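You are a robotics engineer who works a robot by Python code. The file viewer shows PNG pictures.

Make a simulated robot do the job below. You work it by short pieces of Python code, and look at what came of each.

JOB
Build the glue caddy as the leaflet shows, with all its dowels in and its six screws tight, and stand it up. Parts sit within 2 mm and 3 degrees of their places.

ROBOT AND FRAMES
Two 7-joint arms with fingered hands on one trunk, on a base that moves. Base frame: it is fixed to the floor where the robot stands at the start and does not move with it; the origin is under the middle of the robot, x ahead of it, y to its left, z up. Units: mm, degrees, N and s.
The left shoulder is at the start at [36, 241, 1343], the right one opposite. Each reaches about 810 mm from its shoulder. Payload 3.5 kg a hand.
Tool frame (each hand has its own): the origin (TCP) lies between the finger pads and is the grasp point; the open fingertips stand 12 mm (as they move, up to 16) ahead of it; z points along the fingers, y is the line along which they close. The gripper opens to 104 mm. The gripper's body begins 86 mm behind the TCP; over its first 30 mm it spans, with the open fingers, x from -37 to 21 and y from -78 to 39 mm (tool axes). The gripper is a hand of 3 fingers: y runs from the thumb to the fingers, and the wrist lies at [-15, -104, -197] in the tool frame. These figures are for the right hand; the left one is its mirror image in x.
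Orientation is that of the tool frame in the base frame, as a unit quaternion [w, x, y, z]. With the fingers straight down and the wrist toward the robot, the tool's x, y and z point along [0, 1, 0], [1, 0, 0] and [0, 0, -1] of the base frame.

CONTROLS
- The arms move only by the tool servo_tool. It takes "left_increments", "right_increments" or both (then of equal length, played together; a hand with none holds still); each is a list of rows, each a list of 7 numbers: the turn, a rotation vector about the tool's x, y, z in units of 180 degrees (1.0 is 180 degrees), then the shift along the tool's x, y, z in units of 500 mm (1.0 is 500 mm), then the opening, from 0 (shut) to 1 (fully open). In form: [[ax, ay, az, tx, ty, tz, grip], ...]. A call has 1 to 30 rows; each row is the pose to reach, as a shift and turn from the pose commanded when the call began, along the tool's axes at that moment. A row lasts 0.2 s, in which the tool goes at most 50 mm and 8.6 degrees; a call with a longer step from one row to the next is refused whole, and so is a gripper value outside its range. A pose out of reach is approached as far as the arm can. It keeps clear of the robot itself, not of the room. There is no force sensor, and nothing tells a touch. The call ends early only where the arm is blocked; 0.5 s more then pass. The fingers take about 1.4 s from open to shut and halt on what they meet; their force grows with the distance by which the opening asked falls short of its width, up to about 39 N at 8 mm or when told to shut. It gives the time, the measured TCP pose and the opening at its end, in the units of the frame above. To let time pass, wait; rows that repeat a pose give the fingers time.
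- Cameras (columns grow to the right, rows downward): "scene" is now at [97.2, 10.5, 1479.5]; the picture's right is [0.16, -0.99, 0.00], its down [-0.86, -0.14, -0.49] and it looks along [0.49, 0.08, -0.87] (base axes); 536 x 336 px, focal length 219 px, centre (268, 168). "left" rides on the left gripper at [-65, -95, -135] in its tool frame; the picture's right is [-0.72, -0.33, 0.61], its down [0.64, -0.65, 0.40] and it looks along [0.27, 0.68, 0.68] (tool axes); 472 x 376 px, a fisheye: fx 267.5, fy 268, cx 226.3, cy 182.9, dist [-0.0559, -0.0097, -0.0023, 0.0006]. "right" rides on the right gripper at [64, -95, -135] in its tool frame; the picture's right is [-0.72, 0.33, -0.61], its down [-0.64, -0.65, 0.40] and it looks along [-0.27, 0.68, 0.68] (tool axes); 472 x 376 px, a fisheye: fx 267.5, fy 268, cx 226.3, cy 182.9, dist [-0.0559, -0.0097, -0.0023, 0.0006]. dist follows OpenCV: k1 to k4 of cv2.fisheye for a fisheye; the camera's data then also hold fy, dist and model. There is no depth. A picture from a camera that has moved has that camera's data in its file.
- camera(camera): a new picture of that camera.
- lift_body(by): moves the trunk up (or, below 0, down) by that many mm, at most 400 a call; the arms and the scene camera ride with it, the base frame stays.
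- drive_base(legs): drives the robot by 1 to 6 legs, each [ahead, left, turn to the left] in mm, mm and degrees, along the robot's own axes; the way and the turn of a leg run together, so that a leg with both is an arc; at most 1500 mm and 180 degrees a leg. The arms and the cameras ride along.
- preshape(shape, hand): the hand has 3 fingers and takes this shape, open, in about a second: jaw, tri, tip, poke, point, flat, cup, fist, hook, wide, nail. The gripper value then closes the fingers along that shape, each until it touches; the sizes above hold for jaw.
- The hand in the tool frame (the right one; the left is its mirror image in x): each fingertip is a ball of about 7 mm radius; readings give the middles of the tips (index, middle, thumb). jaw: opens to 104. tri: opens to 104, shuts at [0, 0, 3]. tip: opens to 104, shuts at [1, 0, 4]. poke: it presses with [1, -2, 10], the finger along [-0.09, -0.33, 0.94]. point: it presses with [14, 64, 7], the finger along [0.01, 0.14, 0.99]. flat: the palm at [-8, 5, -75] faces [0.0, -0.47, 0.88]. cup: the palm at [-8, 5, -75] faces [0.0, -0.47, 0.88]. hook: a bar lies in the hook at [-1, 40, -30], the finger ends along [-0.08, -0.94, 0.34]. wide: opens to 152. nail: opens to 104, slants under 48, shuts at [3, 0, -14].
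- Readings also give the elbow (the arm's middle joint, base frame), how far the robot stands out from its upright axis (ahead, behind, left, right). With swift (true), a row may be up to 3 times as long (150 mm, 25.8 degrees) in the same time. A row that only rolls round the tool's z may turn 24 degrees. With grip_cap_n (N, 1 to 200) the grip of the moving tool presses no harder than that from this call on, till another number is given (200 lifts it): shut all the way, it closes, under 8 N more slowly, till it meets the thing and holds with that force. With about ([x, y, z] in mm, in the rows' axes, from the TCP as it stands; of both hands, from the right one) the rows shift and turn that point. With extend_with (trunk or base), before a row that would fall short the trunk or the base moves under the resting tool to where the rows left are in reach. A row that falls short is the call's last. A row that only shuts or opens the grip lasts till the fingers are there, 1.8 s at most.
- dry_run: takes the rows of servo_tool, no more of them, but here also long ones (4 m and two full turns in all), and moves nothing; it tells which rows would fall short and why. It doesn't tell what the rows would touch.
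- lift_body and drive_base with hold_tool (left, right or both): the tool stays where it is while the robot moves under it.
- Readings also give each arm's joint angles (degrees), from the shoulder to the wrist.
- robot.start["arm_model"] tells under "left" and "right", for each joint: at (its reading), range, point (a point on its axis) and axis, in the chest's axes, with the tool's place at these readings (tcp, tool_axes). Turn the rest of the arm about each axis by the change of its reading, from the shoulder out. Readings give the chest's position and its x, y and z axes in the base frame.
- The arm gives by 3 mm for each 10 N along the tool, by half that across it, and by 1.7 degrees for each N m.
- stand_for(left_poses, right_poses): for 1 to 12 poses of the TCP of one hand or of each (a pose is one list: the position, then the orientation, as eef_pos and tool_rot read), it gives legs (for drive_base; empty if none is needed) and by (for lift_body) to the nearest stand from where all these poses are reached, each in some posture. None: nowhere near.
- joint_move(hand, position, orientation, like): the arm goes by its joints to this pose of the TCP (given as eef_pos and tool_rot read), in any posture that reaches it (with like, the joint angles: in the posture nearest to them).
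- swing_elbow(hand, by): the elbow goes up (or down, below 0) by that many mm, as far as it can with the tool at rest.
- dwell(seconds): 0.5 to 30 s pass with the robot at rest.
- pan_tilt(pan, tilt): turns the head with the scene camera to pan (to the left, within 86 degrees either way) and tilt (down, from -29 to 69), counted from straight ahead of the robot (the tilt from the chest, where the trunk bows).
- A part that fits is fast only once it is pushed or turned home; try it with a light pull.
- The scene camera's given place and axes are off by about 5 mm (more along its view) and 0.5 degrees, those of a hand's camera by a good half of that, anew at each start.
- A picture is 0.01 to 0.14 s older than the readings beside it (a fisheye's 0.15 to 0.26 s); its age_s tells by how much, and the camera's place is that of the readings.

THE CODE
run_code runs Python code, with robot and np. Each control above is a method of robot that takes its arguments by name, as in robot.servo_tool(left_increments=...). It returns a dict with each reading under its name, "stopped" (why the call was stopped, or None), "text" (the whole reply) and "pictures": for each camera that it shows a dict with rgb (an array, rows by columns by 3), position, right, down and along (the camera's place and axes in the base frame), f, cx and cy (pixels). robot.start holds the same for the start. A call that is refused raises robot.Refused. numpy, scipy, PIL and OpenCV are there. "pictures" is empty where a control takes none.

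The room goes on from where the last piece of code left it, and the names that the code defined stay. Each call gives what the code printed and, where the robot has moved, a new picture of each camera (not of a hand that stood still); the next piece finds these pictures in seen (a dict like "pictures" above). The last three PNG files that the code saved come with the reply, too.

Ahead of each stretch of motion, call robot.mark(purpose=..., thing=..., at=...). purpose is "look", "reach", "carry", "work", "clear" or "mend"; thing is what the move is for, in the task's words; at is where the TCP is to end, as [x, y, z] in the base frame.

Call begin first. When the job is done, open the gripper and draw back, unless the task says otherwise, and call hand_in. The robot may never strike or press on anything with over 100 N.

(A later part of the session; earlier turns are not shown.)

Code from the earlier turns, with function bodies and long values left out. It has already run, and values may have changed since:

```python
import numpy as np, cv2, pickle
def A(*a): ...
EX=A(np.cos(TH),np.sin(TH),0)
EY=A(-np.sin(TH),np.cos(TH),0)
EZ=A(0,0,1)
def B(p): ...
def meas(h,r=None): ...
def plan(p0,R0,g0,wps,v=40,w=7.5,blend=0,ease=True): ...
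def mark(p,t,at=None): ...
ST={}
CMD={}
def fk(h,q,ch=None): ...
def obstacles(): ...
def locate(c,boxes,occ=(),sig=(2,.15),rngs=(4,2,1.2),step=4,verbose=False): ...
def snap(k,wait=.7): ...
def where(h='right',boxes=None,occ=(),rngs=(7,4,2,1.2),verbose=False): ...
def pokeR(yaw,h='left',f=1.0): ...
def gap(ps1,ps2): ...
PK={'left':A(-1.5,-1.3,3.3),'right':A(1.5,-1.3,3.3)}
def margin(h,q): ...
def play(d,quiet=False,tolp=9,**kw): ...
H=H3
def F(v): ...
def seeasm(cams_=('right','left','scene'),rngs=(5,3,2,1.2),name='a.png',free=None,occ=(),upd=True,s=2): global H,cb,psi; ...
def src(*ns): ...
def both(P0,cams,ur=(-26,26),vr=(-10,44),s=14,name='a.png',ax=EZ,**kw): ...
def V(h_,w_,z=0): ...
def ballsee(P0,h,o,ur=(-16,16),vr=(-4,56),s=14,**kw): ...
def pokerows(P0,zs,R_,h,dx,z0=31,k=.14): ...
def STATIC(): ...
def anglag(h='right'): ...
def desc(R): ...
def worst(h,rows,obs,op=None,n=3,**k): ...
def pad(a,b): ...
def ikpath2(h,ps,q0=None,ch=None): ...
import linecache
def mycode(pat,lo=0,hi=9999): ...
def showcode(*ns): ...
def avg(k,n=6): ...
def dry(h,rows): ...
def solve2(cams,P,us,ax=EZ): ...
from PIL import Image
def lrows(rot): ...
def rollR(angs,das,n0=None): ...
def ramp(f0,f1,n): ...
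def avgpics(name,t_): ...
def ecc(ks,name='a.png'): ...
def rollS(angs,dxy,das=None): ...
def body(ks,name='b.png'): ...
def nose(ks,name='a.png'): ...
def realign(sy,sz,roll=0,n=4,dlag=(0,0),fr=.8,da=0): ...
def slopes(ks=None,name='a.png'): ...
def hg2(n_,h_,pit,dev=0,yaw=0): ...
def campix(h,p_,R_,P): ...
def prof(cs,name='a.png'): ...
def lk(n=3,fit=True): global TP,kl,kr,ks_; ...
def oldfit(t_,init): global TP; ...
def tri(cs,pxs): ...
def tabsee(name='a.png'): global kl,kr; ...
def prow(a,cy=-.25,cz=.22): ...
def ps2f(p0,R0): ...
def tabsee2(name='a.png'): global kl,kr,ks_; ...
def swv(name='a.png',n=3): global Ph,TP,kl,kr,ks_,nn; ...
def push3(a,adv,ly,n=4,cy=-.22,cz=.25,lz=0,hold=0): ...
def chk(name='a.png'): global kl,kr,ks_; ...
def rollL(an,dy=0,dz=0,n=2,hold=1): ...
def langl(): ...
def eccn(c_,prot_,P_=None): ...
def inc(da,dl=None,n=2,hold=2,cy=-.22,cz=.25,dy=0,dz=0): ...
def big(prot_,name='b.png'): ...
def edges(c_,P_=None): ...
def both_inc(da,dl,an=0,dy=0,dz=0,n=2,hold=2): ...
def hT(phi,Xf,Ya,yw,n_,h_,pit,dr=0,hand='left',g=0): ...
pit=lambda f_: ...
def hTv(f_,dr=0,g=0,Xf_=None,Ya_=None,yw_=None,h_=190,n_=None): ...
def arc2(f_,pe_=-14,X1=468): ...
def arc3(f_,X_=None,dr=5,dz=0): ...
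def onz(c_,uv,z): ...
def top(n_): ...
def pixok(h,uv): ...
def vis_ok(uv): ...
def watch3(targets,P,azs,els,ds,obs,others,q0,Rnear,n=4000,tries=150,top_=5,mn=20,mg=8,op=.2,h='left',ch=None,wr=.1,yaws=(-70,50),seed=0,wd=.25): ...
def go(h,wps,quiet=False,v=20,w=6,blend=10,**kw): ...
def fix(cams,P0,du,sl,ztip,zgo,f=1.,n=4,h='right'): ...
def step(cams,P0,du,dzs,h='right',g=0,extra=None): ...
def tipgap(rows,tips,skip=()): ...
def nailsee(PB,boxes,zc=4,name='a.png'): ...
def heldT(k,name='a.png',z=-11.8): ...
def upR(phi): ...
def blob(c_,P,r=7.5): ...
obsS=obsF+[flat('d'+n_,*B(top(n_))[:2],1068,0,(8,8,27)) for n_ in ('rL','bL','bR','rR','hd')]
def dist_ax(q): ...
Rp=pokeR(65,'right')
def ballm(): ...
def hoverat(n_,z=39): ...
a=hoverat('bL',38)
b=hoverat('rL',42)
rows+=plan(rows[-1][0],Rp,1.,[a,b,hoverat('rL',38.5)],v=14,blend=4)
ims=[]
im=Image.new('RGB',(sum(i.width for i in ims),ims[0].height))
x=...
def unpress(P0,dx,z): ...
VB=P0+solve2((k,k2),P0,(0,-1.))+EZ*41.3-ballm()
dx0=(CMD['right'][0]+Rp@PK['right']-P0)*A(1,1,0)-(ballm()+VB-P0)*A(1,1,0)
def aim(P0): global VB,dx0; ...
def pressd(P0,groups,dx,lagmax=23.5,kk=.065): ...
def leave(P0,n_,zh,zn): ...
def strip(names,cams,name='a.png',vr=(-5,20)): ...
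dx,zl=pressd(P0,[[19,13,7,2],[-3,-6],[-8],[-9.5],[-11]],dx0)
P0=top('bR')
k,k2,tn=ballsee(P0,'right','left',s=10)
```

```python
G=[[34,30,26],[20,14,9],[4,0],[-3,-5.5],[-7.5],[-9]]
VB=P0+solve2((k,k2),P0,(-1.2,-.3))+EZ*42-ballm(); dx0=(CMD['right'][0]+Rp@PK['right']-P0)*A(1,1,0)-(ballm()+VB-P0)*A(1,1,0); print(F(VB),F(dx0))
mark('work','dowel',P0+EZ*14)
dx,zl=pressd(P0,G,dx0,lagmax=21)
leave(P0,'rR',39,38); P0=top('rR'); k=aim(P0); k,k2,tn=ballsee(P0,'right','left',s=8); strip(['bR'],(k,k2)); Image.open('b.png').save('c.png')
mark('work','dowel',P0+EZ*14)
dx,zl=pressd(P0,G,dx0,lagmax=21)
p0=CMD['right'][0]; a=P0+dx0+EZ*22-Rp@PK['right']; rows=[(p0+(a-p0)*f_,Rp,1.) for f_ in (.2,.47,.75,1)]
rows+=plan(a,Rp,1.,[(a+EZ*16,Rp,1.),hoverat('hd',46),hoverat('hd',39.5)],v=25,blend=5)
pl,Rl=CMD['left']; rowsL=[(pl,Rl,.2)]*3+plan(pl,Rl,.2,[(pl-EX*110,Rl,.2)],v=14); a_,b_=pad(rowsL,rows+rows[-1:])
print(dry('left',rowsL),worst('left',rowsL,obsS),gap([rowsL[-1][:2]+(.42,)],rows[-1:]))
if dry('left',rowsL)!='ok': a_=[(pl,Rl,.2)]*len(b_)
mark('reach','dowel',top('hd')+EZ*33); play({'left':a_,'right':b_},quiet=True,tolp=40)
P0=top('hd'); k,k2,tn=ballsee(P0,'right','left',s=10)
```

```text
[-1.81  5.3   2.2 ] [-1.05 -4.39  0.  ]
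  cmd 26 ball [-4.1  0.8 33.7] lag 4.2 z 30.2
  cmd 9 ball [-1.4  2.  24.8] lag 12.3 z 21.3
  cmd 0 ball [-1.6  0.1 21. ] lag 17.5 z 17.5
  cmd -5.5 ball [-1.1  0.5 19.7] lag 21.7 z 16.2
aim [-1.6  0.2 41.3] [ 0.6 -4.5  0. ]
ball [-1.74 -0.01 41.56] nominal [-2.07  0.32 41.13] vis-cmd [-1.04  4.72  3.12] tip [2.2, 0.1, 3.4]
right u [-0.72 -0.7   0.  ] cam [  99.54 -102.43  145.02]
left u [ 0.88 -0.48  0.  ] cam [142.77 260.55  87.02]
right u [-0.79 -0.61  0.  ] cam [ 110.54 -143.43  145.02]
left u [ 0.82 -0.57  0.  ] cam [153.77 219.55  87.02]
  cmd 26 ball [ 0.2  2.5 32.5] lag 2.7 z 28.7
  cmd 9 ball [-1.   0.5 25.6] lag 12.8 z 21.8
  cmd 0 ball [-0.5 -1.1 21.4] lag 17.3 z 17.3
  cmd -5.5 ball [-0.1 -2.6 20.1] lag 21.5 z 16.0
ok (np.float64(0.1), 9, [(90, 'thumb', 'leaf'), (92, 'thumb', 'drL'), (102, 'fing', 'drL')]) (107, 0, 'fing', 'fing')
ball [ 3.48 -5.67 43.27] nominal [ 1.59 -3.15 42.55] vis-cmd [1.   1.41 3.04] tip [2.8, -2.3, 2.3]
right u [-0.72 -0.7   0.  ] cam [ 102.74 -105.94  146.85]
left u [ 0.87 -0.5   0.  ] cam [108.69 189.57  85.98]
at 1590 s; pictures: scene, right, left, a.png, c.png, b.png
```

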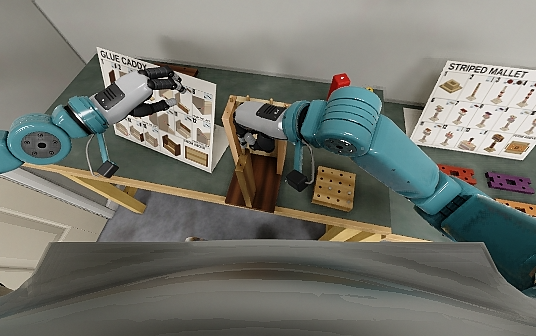

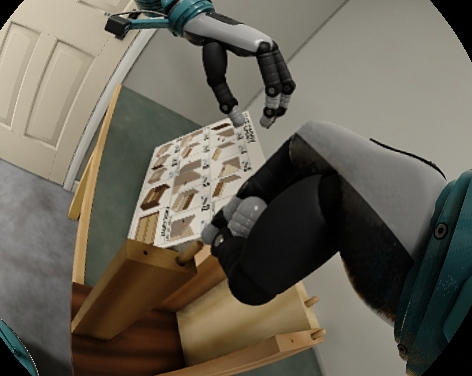

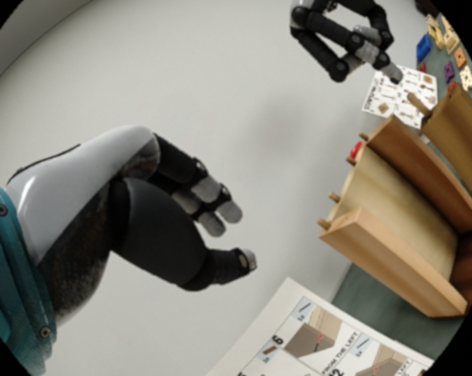

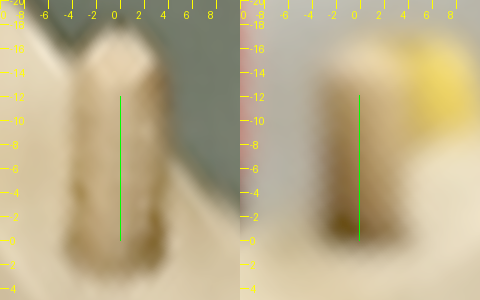

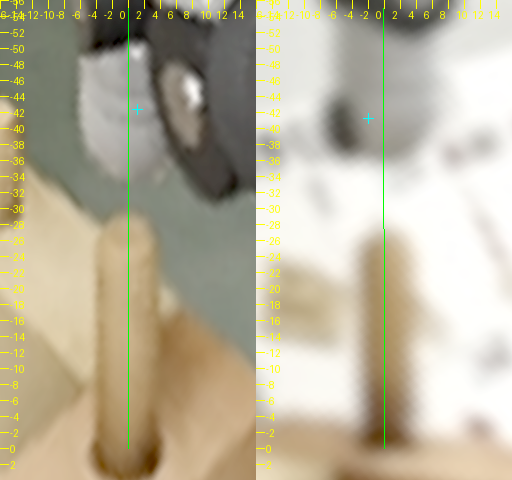

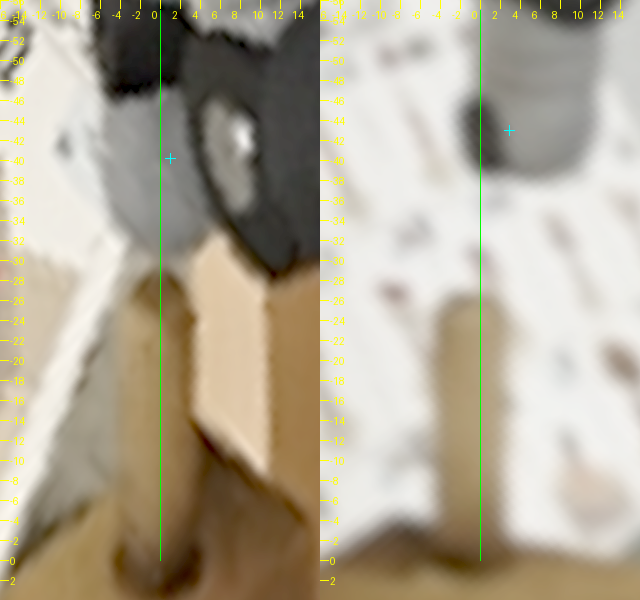

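```python
Pd=P0+solve2((k,k2),P0,(-.4,-.9)); VB=P0+solve2((k,k2),P0,(.8,5.3))+EZ*43.2-ballm(); dx0=(CMD['right'][0]+Rp@PK['right']-Pd)*A(1,1,0)-(ballm()+VB-Pd)*A(1,1,0); print(F(VB),F(dx0),F(Pd-P0))
mark('work','dowel',P0+EZ*14)
play({'right':pokerows(Pd,[37,34,33],Rp,'right',dx0)},quiet=True); k=aim(Pd)
dx,zl=pressd(Pd,[[31,26],[20,14,9],[4,0],[-3,-5.5],[-7.5],[-9]],dx0,lagmax=21.5)
p0=CMD['right'][0]; a=Pd+dx0+EZ*22-Rp@PK['right']; rows=[(p0+(a-p0)*f_,Rp,1.) for f_ in (.2,.47,.75,1)]
rows+=plan(a,Rp,1.,[(a+EZ*25,Rp,1.),(a+EZ*45-EY*50+EX*20,Rp,1.)],v=25,blend=8)
print(dry('right',rows)); mark('clear','dowel',rows[-1][0]); play({'right':rows},quiet=True,tolp=40)
cams=seeasm(name=None,free=dict(AX=3,AY=3,Aa=2)); print({n_:round(H[n_],2) for n_ in ('AX','AY','Aa')})
k,p,R=where('right',STATIC()); k2=locate(snap('left'),STATIC(),sig=(2.5,.3),rngs=(7,4,2,1.2))
strip(['rR','hd'],(k,k2)); print(B(CMD['right'][0]),B(CMD['left'][0]),desc(CMD['left'][1]))
```

```text
[-1.62  2.86  1.67] [-2.87  0.13  0.  ] [-0.44  1.03  0.  ]
aim [-2.4  1.  35.8] [-0.5 -0.9  0. ]
  cmd 26 ball [ 0.3  1.8 31.4] lag 3.7 z 29.7
  cmd 9 ball [-0.1  1.5 23.1] lag 12.4 z 21.4
  cmd 0 ball [-0.8  3.1 17.4] lag 15.7 z 15.7
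  cmd -5.5 ball [ 0.1  1.8 17. ] lag 21.0 z 15.5
  cmd -7.5 ball [-0.6  2.2 15.5] lag 21.5 z 14.0
ok
AX=375.02(0.58) AY=-373.68(0.49) Aa=-0.63(0.10)
resid [(2118, 393, 0.19), (2119, 295, 0.25), (2120, 290, 0.15)]
{'AX': np.float64(375.02), 'AY': np.float64(-373.68), 'Aa': np.float64(-0.63)}
right u [-0.33 -0.94  0.  ] cam [223.29 -79.24 171.12]
left u [ 0.72 -0.7   0.  ] cam [254.19 260.18  86.41]
right u [-0.89 -0.46  0.  ] cam [  78.29 -150.24  171.12]
left u [ 0.87 -0.5   0.  ] cam [109.19 189.18  86.41]
[ 337.31 -423.96 1138.69] [ 380.31 -221.53 1150.8 ] y az -51 el 46 | z az -22 tilt 49
at 1598 s; pictures: scene, right, a.png
```

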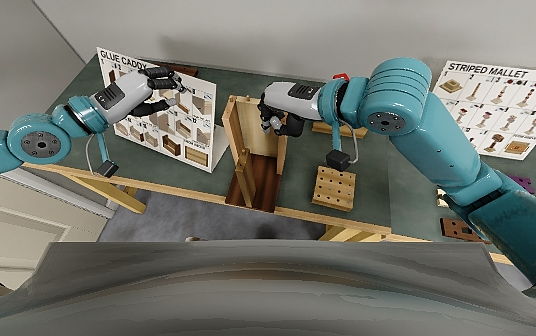

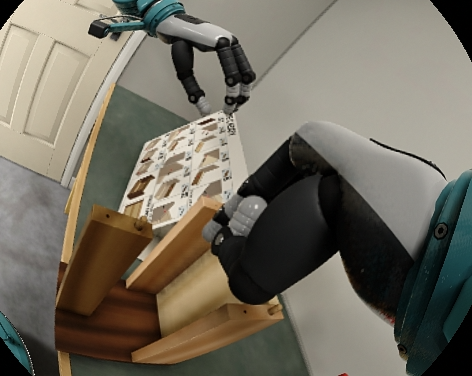

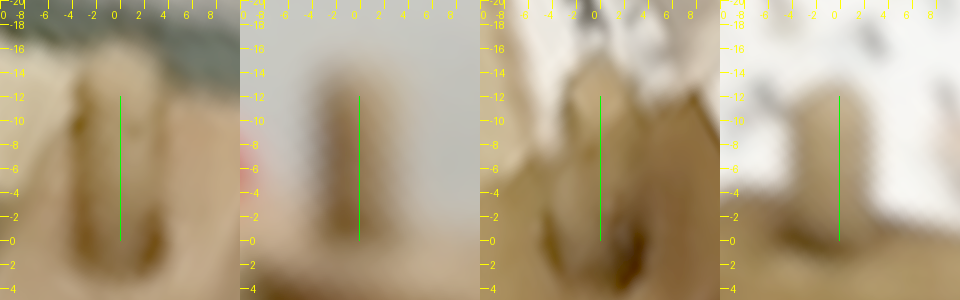

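```python
def jac_t(h,q,pt,Fv):
    out=[]
    p0,R0=fk(h,q)[:2]; loc=R0.T@(pt-p0)
    for i in range(7):
        q2=A(q).copy(); q2[i]+=.05; p2,R2=fk(h,q2)[:2]; out.append(((p2+R2@loc)-pt)@Fv/np.radians(.05)/1000)
    return A(out)
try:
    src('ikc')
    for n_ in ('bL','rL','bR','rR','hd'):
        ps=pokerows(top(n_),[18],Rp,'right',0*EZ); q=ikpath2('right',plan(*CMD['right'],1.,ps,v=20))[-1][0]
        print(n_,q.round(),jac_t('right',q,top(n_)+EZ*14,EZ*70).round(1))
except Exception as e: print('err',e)
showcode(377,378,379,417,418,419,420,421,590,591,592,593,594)
```

```text
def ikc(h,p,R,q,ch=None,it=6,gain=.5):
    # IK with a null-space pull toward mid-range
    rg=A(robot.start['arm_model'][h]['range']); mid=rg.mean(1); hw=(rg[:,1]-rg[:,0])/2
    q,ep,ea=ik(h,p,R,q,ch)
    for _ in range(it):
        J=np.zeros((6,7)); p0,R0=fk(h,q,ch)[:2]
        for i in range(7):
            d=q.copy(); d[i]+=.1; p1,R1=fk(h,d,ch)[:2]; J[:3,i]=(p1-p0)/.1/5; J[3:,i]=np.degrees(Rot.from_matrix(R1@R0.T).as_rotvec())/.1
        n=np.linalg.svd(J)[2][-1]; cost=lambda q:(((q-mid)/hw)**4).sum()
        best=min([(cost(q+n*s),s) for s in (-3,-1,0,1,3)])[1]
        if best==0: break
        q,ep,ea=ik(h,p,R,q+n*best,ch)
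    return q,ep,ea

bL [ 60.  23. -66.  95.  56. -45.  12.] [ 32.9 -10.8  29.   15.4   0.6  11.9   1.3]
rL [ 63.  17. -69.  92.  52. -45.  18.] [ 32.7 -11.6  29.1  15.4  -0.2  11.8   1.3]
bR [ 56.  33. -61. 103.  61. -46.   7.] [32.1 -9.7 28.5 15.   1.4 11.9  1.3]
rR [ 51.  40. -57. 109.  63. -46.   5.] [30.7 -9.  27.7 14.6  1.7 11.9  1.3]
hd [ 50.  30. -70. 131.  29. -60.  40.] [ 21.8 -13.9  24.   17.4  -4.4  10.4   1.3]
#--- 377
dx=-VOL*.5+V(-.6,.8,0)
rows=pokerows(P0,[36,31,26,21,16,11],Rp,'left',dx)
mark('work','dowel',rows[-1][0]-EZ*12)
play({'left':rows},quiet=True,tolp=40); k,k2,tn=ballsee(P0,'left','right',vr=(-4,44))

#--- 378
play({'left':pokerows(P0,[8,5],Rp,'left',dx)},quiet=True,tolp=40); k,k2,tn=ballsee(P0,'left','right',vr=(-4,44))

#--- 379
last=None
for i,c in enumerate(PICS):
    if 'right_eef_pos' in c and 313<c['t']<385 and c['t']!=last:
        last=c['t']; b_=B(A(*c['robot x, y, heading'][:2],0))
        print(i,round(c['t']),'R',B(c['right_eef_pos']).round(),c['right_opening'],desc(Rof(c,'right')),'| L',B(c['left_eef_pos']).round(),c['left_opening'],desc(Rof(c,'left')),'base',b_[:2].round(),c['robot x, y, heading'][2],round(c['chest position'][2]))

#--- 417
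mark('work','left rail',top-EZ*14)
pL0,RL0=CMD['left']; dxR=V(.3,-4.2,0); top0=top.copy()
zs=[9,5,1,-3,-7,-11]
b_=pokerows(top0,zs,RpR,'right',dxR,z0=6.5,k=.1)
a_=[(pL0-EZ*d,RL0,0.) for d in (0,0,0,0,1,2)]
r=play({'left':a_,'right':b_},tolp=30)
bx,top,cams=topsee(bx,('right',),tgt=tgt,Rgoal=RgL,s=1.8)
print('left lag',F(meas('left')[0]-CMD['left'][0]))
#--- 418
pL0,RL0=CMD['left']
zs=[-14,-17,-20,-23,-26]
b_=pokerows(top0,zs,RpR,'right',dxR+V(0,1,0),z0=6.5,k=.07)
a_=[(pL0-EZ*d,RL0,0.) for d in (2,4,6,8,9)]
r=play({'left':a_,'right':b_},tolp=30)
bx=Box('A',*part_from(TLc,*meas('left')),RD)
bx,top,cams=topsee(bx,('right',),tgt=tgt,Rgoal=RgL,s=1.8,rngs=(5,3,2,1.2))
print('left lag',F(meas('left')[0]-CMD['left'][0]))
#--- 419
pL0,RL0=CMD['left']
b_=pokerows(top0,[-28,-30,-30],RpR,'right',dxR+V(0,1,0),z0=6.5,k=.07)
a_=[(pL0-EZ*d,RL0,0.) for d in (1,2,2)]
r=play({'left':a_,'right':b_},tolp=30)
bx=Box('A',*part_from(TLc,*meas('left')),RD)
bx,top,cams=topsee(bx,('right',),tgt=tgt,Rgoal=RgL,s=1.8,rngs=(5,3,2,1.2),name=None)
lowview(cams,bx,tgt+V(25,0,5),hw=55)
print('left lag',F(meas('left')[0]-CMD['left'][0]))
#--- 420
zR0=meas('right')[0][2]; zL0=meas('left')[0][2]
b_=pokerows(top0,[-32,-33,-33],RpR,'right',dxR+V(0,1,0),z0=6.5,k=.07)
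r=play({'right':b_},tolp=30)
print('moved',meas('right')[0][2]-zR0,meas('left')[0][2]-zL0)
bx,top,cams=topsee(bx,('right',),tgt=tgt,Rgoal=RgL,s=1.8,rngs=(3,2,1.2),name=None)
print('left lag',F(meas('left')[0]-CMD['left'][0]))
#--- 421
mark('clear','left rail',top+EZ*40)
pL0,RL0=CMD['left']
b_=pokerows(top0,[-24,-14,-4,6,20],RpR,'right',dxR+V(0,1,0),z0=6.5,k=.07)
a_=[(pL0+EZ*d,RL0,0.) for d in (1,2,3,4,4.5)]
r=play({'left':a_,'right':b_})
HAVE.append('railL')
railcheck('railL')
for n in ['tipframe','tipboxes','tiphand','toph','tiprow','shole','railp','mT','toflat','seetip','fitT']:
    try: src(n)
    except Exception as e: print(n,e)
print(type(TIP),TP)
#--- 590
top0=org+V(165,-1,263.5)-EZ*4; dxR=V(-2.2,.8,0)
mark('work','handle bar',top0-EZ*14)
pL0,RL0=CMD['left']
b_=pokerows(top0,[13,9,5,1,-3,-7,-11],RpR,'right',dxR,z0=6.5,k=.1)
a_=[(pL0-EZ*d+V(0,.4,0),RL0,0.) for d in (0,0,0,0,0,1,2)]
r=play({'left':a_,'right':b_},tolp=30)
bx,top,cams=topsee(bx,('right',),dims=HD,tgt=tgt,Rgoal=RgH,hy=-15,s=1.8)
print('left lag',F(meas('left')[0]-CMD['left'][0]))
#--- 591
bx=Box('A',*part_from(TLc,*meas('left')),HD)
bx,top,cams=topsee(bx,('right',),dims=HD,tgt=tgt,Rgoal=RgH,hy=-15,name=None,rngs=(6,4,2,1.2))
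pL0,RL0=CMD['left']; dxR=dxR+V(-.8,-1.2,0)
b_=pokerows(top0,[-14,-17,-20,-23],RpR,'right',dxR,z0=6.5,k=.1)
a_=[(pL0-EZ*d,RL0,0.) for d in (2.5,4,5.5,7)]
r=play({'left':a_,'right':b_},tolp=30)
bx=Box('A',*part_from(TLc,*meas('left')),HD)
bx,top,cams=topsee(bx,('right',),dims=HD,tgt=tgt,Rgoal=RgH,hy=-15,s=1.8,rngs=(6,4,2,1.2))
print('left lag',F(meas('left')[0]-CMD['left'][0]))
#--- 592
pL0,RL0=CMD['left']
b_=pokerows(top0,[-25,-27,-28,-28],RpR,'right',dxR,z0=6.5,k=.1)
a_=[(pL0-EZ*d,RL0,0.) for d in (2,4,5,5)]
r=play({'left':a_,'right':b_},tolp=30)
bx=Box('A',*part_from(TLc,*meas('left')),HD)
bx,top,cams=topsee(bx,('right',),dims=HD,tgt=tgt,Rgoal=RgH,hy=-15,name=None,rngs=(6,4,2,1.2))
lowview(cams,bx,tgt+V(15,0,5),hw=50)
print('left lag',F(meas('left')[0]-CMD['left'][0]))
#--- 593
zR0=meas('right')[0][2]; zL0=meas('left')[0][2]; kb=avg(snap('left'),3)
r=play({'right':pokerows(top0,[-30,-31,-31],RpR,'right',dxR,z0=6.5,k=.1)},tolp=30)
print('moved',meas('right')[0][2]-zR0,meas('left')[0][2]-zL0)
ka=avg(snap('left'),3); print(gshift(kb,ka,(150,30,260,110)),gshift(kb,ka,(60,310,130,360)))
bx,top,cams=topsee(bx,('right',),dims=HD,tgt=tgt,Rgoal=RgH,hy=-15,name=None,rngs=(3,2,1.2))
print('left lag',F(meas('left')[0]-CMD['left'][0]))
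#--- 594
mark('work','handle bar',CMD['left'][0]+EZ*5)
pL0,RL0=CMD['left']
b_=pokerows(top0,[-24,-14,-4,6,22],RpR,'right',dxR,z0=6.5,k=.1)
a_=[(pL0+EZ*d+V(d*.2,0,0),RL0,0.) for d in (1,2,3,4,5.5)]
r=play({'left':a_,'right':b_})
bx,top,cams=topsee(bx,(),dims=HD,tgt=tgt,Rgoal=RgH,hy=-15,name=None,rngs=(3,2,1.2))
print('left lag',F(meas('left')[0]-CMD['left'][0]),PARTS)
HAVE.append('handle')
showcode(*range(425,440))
at 1598 s; pictures: none, as the robot has not moved
```

```python
print(ST['r']['right_joint angles'])
for f_ in (1,.6,.3):
  for yw in (15,30,45,65):
    R_=pokeR(yw,'right',f_); out=[]; ps=plan(*CMD['right'],1.,pokerows(top('rR'),[40],R_,'right',0*EZ),v=20); q=ikpath2('right',ps)[-1][0]
    al=[]
    for n_ in ('rR','rL'):
        pp=pokerows(top(n_),[18],R_,'right',0*EZ); q=ikpath2('right',pp*3,q)[-1][0]; al+=pp
        out.append(str(jac_t('right',q,top(n_)+EZ*14,EZ*70).round(0).astype(int))+' m%d'%margin('right',q))
    print(f_,yw,*out,worst('right',al,[o_ for o_ in obsS if not o_.name.startswith('d')],n=1)[2],dry('right',ps+al))
```

```text
[37.2, 28.5, -43.5, 135.7, 43.9, -73.2, 20.7]
1 15 [ 31 -11  20  19  -9   7   1] m21 [ 33 -13  20  16 -11   5   1] m23 [(26, 'thumb', 'railL')] ok
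1 30 [ 31 -10  25  17  -8   8   1] m20 [ 33 -13  25  16  -9   7   1] m31 [(26, 'thumb', 'railL')] ok
1 45 [31 -9 27 16 -4 10  1] m24 [ 33 -12  27  16  -6   9   1] m37 [(27, 'thumb', 'bottom')] ok
1 65 [31 -9 28 15  2 12  1] m34 [ 33 -11  29  15   0  12   1] m40 [(26, 'thumb', 'bottom')] ok
0.6 15 [ 31  -6  25  10 -10   4   1] m25 [ 33  -8  23   9 -10   3   1] m24 [(28, 'thumb', 'railL')] ok
0.6 30 [31 -7 27 12 -8  6  1] m24 [33 -9 26 11 -8  5  1] m30 [(28, 'thumb', 'railL')] ok
0.6 45 [31 -7 28 12 -5  9  1] m27 [33 -9 28 12 -6  8  1] m34 [(28, 'thumb', 'railL')] ok
0.6 65 [31 -7 28 12  1 10  1] m36 [33 -9 29 12 -1 10  1] m36 [(28, 'thumb', 'bottom')] ok
0.3 15 [31 -4 26  6 -8  2  1] m28 [33 -6 23  6 -8  2  1] m23 [(29, 'thumb', 'railL')] ok
0.3 30 [31 -5 27  8 -7  5  1] m28 [33 -6 26  7 -7  5  1] m28 [(29, 'thumb', 'railL')] ok
0.3 45 [31 -6 28  9 -4  7  1] m30 [33 -7 27  9 -5  7  1] m32 [(29, 'thumb', 'railL')] ok
0.3 65 [31 -6 28 10  0  9  1] m37 [33 -8 28 10 -1  9  1] m33 [(29, 'thumb', 'bottom')] ok
at 1598 s; pictures: scene
```

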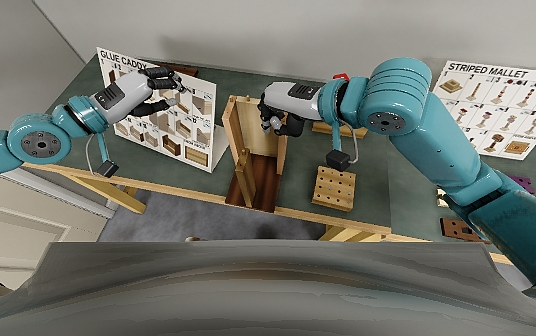

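```python
Rp=pokeR(35,'right',.7); pr,Rr=CMD['right']; P0=top('rR'); dx0=V(.3,-3,0)
rows=plan(pr,Rr,1.,[hoverat('rR',45),hoverat('rR',24)],v=20,w=7,blend=8); assert dry('right',rows)=='ok'
mark('reach','dowel',P0+EZ*20); play({'right':rows+rows[-1:]},quiet=True)
k=aim(P0)
def pressd(P0,groups,dx,lagmax=22,kk=.05):
    zl=None
    for g_ in groups:
        rows=pokerows(P0,g_,Rp,'right',dx,z0=19,k=kk); play({'right':rows},quiet=True,tolp=40)
        b=ballm()+VB-P0; lag=(meas('right')[0]-CMD['right'][0])[2]; zl=g_[-1]; print('  cmd',zl,'ball',F(b).round(1),'lag',round(lag,1),'z',round(zl+lag,1),'ang',anglag('right').round(1))
        dx=dx-b*A(.3,.3,0)
        if lag>lagmax: break
    return dx,zl
mark('work','dowel',P0+EZ*14)
dx,zl=pressd(P0,[[20,16,12],[6,0],[-4],[-7],[-9]],dx0)
k,k2,tn=ballsee(P0,'right','left',vr=(-4,40),s=10)
leave(P0,'bR',26,24); k=aim(top('bR')); k2=locate(snap('left'),STATIC(),sig=(2.5,.3),rngs=(7,4,2,1.2)); strip(['rR','bR'],(k,k2))
```

```text
aim [ 1.5 -3.  28.6] [-1.2 -0.   0. ]
  cmd 12 ball [-1.3 -0.1 19.2] lag 3.9 z 15.9 ang [ 0.4 -0.2  0.1]
  cmd 0 ball [ 3.5 -0.5 18.8] lag 16.4 z 16.4 ang [ 1.  -0.8  0.2]
  cmd -4 ball [ 3.1 -0.6 18.5] lag 20.1 z 16.1 ang [ 1.4 -0.9  0.2]
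  cmd -7 ball [ 1.6  0.1 18.8] lag 22.3 z 15.3 ang [ 1.4 -1.1  0.2]
ball [ 0.98  0.64 18.04] nominal [-1.7   1.83 16.86] vis-cmd [ 0.08  2.15 23.81] tip [2.7, -2.1, 2.1]
right u [-0.22 -0.98  0.  ] cam [131.87 -29.7  130.19]
left u [ 0.71 -0.7   0.  ] cam [255.71 260.2   86.52]
aim [-0.5  0.3 27.2] [-0.7 -0.3  0. ]
right u [ 0.1  -0.99  0.  ] cam [119.43  12.22 143.25]
left u [ 0.72 -0.7   0.  ] cam [253.92 260.57  86.36]
right u [-0.22 -0.98  0.  ] cam [130.43 -28.78 143.25]
left u [ 0.64 -0.77  0.  ] cam [264.92 219.57  86.36]
at 1605 s; pictures: scene, right, b.png, a.png
```

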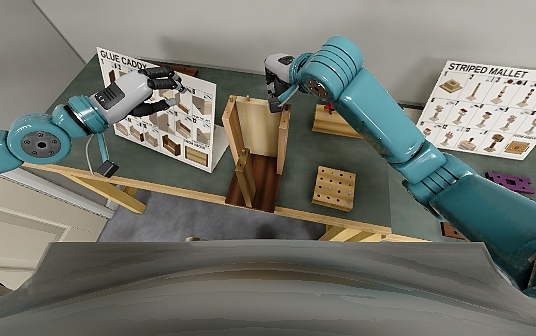

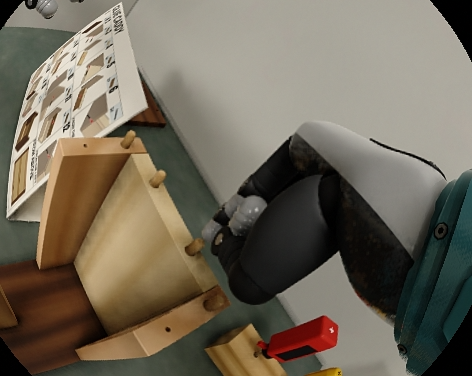

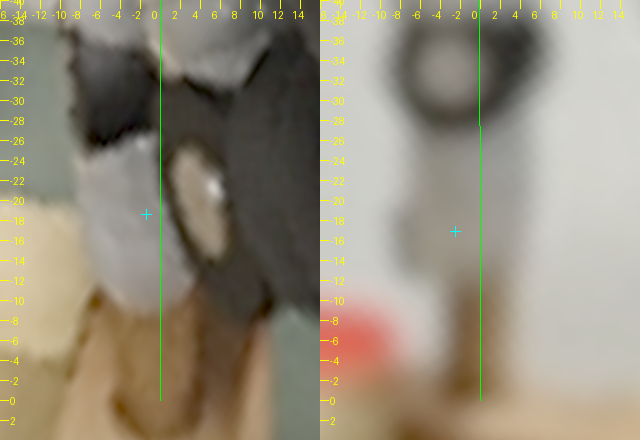

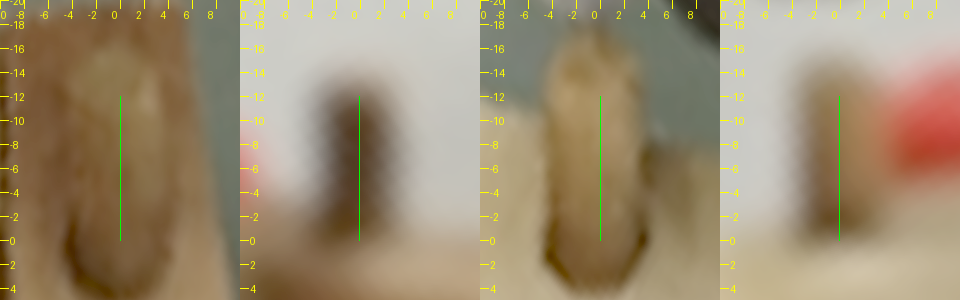

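```python
G2=[[20,16,12],[6,0],[-5,-7.5],[-9],[-10.5]]
for n_,nx in (('bR','bL'),('bL','rL'),('rL',None)):
    P0=top(n_); mark('work','dowel',P0+EZ*12); print(n_)
    dx,zl=pressd(P0,G2,dx0,lagmax=22.5)
    if nx: leave(P0,nx,25,23); k=aim(top(nx))
p0=CMD['right'][0]; a=P0+dx0+EZ*22-Rp@PK['right']; rows=[(p0+(a-p0)*f_,Rp,1.) for f_ in (.2,.47,.75,1)]
rows+=plan(a,Rp,1.,[(a+EZ*18,Rp,1.),(a+EZ*24-EY*45,Rp,1.)],v=22,blend=8)
mark('clear','dowel',rows[-1][0]); play({'right':rows},quiet=True,tolp=40)
cams=seeasm(name=None,free=dict(AX=3,AY=3,Aa=2))
k,p,R=where('right',STATIC()); k=avg(k,3); k2=avg(locate(snap('left'),STATIC(),sig=(2.5,.3),rngs=(7,4,2,1.2)),3)
strip(['rL','bL','bR','rR'],(k,k2))
```

```text
bR
  cmd 12 ball [ 0.8  1.4 19.3] lag 4.8 z 16.8 ang [ 0.6 -0.2  0.1]
  cmd 0 ball [ 1.6  2.7 19.9] lag 17.4 z 17.4 ang [ 1.3 -0.8  0.2]
  cmd -7.5 ball [ 1.9 -0.2 17.3] lag 22.3 z 14.8 ang [ 1.6 -1.   0.2]
  cmd -9 ball [ 0.4  1.2 16.2] lag 22.7 z 13.7 ang [ 1.6 -1.2  0.2]
aim [ 0.7  0.8 24.7] [-1.5 -1.1  0. ]
bL
  cmd 12 ball [ 0.1  0.  19. ] lag 5.3 z 17.3 ang [ 0.4 -0.1 -0. ]
  cmd 0 ball [ 1.4  2.5 18.2] lag 15.7 z 15.7 ang [ 1.2 -0.6  0.2]
  cmd -7.5 ball [ 2.7  2.4 18.4] lag 23.0 z 15.5 ang [ 1.7 -1.1  0.2]
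aim [ 1.9 -1.3 23.9] [-3.3  0.2  0. ]
rL
  cmd 12 ball [ 1.5 -1.4 19.2] lag 5.3 z 17.3 ang [ 0.6 -0.1  0.1]
  cmd 0 ball [ 1.9  0.7 18.7] lag 17.4 z 17.4 ang [ 1.1 -0.6  0.2]
  cmd -7.5 ball [ 2.2  0.5 17.7] lag 23.9 z 16.4 ang [ 1.5 -0.9  0.4]
AX=375.31(0.51) AY=-373.79(0.43) Aa=-0.67(0.09)
resid [(2130, 269, 0.23), (2131, 287, 0.22), (2132, 289, 0.13)]
right u [-0.49 -0.87  0.  ] cam [129.85 -73.47 163.31]
left u [ 0.42 -0.91  0.  ] cam [254.21 118.23  86.41]
right u [-0.22 -0.97  0.  ] cam [140.85 -32.47 163.31]
left u [ 0.51 -0.86  0.  ] cam [265.21 159.23  86.41]
right u [ 0.19 -0.98  0.  ] cam [140.85  27.53 163.31]
left u [ 0.64 -0.77  0.  ] cam [265.21 219.23  86.41]
right u [ 0.47 -0.88  0.  ] cam [129.85  68.53 163.31]
left u [ 0.72 -0.7   0.  ] cam [254.21 260.23  86.41]
at 1622 s; pictures: scene, right, a.png
```

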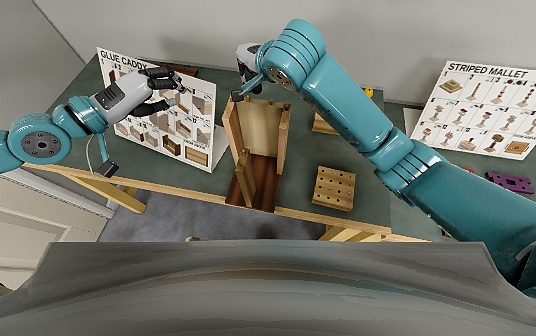

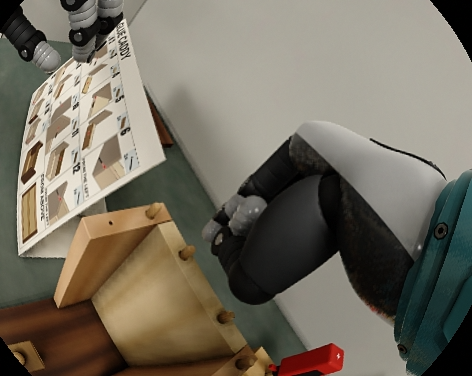

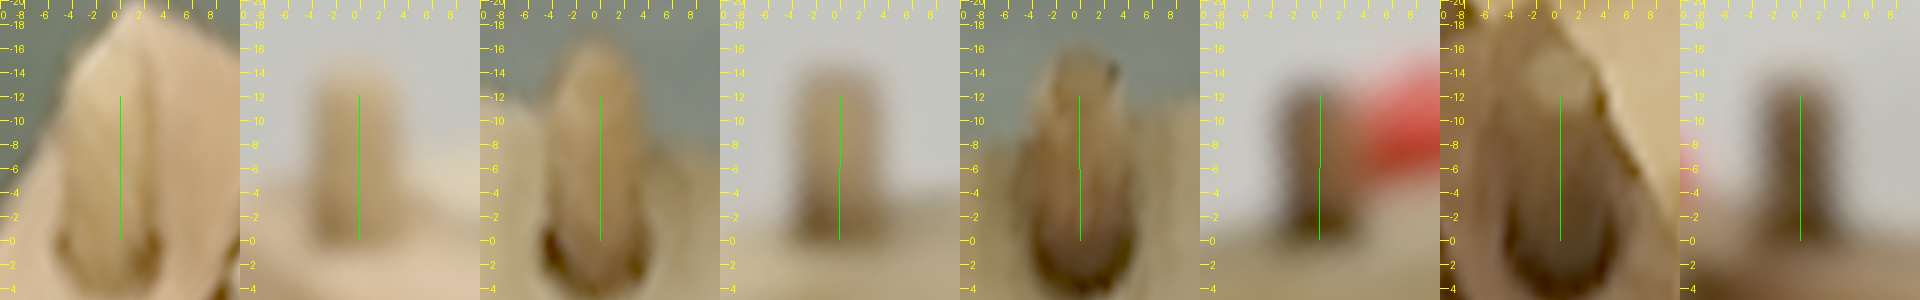

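```python
G3=[[20,16,12],[5,-2,-7],[-10],[-11.5],[-12.7]]
pr,Rr=CMD['right']; P0=top('rL'); dx0=V(-2,-1,0)
rows=plan(pr,Rr,1.,[hoverat('rL',30),hoverat('rL',23)],v=18,blend=5)
mark('reach','dowel',P0+EZ*20); play({'right':rows+rows[-1:]},quiet=True); k=aim(P0)
for n_,nx in (('rL','bL'),('bL','rR'),('rR',None)):
    P0=top(n_); mark('work','dowel',P0+EZ*12); print(n_)
    dx,zl=pressd(P0,G3,dx0,lagmax=25,kk=0)
    if nx: leave(P0,nx,25,23); k=aim(top(nx))
p0=CMD['right'][0]; a=P0+dx0+EZ*22-Rp@PK['right']; rows=[(p0+(a-p0)*f_,Rp,1.) for f_ in (.2,.47,.75,1)]
rows+=plan(a,Rp,1.,[(a+EZ*18,Rp,1.),(a+EZ*26+EY*45,Rp,1.)],v=22,blend=8)
mark('clear','dowel',rows[-1][0]); play({'right':rows},quiet=True,tolp=40)
cams=seeasm(name=None,free=dict(AX=3,AY=3,Aa=2))
k,p,R=where('right',STATIC()); k=avg(k,3); k2=avg(locate(snap('left'),STATIC(),sig=(2.5,.3),rngs=(7,4,2,1.2)),3)
strip(['rL','bL','bR','rR'],(k,k2))
```

```text
aim [-0.8 -0.4 28. ] [-1.2 -0.6  0. ]
rL
Traceback (most recent call last):
  File "code884", line 7, in <module>
    dx,zl=pressd(P0,G3,dx0,lagmax=25,kk=0)
          ~~~~~~^^^^^^^^^^^^^^^^^^^^^^^^^^
  File "code882", line 9, in pressd
    b=ballm()+VB-P0; lag=(meas('right')[0]-CMD['right'][0])[2]; zl=g_[-1]; print('  cmd',zl,'ball',F(b).round(1),'lag',round(lag,1),'z',round(zl+lag,1),'ang',anglag('right').round(1))
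                                                                                                                                                              ~~~~~~^^^^^^^^^
  File "code294", line 3, in anglag
    return G3(np.degrees(Rot.from_matrix(meas(h)[1]@CMD[h][1].T).as_rotvec()))
TypeError: 'list' object is not callable
at 1624 s; pictures: scene, right
```

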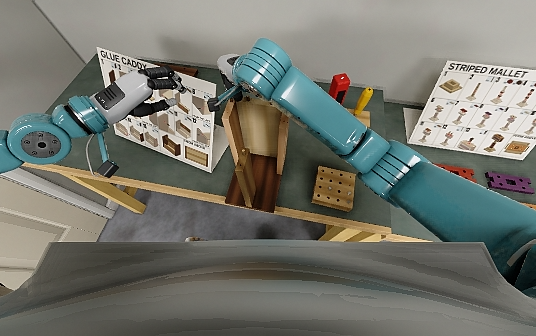

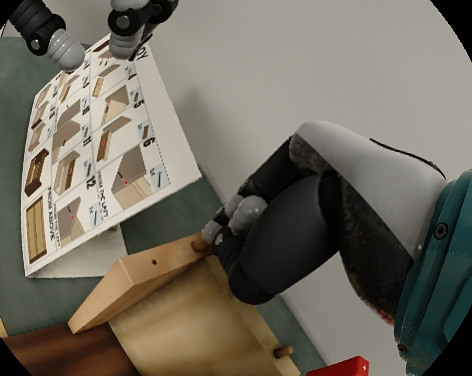

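```python
import re
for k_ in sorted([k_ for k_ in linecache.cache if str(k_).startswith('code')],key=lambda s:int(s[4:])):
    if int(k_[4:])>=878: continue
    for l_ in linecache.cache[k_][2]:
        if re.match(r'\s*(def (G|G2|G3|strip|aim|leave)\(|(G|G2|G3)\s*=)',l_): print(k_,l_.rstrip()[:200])
def G3(v): return F(v)
PG=[[5,-2,-7],[-10],[-11.5],[-12.7]]
for n_,nx in (('rL','bL'),('bL','rR'),('rR',None)):
    P0=top(n_); mark('work','dowel',P0+EZ*12); print(n_)
    dx,zl=pressd(P0,([] if n_=='rL' else [[20,16,12]])+PG,dx0,lagmax=25,kk=0)
    if nx: leave(P0,nx,25,23); k=aim(top(nx))
p0=CMD['right'][0]; a=P0+dx0+EZ*22-Rp@PK['right']; rows=[(p0+(a-p0)*f_,Rp,1.) for f_ in (.2,.47,.75,1)]
rows+=plan(a,Rp,1.,[(a+EZ*18,Rp,1.),(a+EZ*26+EY*45,Rp,1.)],v=22,blend=8)
mark('clear','dowel',rows[-1][0]); play({'right':rows},quiet=True,tolp=40)
cams=seeasm(name=None,free=dict(AX=3,AY=3,Aa=2))
k,p,R=where('right',STATIC()); k=avg(k,3); k2=avg(locate(snap('left'),STATIC(),sig=(2.5,.3),rngs=(7,4,2,1.2)),3)
strip(['rL','bL','bR','rR'],(k,k2))
```

```text
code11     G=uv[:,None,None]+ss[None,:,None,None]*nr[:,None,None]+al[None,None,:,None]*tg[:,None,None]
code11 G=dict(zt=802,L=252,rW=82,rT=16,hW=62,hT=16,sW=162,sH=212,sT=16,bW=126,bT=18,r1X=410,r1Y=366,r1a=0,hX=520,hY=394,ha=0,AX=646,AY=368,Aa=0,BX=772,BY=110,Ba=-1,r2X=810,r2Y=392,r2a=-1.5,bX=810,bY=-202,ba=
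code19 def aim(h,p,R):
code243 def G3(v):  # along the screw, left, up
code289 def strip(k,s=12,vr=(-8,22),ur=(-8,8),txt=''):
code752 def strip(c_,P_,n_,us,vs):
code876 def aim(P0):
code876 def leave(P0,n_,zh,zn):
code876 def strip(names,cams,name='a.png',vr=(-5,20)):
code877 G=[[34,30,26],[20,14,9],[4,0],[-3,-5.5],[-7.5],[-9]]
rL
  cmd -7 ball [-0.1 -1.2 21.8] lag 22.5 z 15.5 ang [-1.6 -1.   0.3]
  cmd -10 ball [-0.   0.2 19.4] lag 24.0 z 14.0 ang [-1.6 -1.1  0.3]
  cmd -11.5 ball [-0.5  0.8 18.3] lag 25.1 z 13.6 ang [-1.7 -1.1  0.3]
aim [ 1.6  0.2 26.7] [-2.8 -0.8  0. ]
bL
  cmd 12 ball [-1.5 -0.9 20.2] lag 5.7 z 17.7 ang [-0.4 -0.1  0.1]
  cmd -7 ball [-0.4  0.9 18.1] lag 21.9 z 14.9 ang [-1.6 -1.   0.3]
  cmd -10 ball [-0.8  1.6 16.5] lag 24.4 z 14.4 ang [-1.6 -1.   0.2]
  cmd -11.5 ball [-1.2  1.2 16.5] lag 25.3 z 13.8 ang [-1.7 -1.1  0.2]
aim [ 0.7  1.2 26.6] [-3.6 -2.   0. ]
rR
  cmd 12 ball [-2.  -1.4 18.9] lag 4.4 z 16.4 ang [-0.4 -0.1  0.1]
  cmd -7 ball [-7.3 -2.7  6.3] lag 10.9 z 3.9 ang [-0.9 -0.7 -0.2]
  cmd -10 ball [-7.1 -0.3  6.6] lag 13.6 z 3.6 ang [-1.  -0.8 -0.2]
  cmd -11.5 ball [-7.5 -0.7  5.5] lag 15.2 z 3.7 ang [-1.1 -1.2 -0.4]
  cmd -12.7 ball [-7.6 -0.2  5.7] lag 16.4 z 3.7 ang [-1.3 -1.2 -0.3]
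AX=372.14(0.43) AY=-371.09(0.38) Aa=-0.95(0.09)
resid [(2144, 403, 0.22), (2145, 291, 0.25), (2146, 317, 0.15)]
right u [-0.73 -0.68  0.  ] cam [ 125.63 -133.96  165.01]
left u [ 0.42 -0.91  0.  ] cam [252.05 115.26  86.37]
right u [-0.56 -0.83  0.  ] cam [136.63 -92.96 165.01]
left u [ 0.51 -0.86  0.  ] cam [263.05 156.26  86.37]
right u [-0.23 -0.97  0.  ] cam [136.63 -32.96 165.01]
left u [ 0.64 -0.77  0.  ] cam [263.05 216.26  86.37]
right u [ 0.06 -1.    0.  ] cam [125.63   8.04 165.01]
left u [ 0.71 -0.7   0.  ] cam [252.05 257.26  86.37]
at 1641 s; pictures: scene, right, a.png
```

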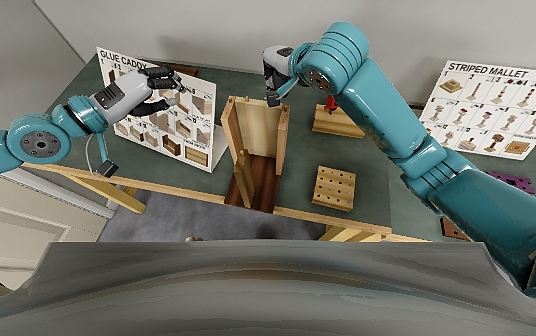

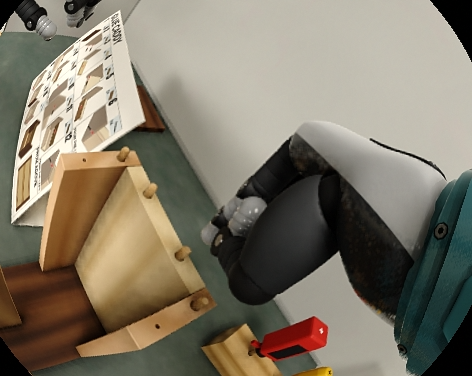

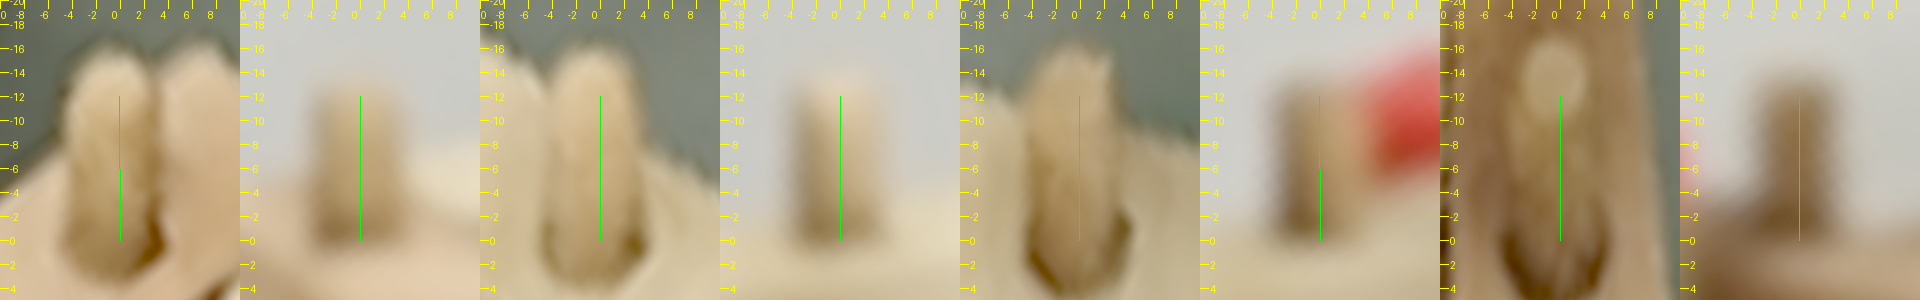

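```python
import ast
dstrip,aimp=strip,aim
def redef(n_,name):
    s_=''.join(linecache.cache['code%d'%n_][2])
    for nd in ast.parse(s_).body:
        if isinstance(nd,ast.FunctionDef) and nd.name==name: exec(compile(ast.Module([nd],[]),'code%d'%n_,'exec'),globals())
redef(752,'strip'); redef(19,'aim'); redef(243,'G3')
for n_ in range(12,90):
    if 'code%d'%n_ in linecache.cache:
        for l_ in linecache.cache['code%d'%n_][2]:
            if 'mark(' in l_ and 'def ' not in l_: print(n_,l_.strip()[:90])
print(sorted(H.keys()))
```

```text
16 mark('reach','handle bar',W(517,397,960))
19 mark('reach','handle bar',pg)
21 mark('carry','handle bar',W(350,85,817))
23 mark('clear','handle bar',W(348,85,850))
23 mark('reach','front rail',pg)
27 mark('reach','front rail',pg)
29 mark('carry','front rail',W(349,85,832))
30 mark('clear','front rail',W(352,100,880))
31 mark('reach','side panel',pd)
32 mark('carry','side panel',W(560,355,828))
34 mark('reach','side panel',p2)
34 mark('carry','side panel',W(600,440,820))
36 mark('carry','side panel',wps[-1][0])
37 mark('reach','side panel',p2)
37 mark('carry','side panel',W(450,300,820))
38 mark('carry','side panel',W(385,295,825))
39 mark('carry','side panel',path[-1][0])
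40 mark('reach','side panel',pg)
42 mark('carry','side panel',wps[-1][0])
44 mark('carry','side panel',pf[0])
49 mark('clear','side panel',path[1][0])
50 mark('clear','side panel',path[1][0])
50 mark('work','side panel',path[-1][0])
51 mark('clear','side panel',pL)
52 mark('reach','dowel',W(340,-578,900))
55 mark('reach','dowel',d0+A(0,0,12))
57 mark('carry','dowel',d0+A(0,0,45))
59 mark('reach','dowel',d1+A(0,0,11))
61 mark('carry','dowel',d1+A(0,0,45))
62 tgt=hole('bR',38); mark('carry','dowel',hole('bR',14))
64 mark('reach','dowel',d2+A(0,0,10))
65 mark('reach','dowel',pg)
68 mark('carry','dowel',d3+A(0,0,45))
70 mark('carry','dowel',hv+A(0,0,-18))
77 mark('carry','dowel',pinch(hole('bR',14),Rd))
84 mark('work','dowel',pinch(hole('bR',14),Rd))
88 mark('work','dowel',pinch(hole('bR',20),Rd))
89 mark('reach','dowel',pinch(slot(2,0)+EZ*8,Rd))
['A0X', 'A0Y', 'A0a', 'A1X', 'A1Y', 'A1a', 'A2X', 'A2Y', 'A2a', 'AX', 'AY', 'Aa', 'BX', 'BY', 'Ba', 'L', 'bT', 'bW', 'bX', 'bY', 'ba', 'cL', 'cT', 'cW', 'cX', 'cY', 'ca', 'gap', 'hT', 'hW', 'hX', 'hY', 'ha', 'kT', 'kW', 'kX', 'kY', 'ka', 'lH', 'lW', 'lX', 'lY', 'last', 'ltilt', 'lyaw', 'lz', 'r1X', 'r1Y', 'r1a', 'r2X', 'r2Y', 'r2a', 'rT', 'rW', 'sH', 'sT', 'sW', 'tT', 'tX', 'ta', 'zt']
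at 1641 s; pictures: none, as the robot has not moved
```

```python
import inspect
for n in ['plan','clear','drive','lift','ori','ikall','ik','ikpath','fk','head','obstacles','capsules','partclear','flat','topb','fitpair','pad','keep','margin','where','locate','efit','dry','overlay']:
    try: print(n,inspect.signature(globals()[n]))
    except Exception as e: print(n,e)
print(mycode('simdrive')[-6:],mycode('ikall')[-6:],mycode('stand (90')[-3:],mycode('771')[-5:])
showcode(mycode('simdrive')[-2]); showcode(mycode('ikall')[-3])
for o in obstacles(): print(o.name,B(o.c).round(),A(o.dims if hasattr(o,'dims') else o.d if hasattr(o,'d') else 0).round())
print(vars(obstacles()[0]).keys()); print({k_:v_ for k_,v_ in ST['r'].items() if k_ not in('text','pictures')})
```

```text
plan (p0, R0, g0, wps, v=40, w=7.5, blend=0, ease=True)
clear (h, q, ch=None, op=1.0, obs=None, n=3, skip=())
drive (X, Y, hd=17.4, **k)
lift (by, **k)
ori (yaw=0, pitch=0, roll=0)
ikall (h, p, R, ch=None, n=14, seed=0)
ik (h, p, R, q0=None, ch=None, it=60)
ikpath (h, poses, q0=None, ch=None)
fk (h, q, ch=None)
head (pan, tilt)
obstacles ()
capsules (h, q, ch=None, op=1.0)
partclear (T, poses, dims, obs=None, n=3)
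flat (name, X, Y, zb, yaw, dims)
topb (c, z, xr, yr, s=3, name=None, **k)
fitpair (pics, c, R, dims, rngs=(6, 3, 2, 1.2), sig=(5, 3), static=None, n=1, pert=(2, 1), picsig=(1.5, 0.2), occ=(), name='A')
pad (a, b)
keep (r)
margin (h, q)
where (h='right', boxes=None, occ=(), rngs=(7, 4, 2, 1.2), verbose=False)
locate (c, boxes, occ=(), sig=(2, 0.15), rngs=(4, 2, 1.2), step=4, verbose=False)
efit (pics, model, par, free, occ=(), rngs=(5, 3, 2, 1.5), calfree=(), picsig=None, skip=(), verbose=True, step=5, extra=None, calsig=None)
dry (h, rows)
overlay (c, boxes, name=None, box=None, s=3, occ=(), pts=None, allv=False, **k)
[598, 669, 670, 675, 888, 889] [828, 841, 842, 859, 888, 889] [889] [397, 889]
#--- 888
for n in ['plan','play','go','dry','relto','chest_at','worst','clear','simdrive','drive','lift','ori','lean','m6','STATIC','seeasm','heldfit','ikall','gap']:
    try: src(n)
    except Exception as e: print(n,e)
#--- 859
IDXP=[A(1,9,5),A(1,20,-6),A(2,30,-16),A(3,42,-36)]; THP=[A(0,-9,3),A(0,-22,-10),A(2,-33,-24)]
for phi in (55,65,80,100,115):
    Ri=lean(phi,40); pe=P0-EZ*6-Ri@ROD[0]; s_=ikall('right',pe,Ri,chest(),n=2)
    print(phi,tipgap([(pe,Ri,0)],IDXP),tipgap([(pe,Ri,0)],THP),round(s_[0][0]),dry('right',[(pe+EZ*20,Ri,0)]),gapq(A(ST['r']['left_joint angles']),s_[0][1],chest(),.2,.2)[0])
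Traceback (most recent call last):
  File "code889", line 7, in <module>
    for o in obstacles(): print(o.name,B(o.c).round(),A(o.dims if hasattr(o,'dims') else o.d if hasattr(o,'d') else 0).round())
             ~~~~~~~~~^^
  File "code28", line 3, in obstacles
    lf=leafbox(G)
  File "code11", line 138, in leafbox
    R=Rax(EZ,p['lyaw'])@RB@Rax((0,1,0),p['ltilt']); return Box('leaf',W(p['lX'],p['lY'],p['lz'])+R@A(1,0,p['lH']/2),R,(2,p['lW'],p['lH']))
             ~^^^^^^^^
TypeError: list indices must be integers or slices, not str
at 1641 s; pictures: none, as the robot has not moved
```

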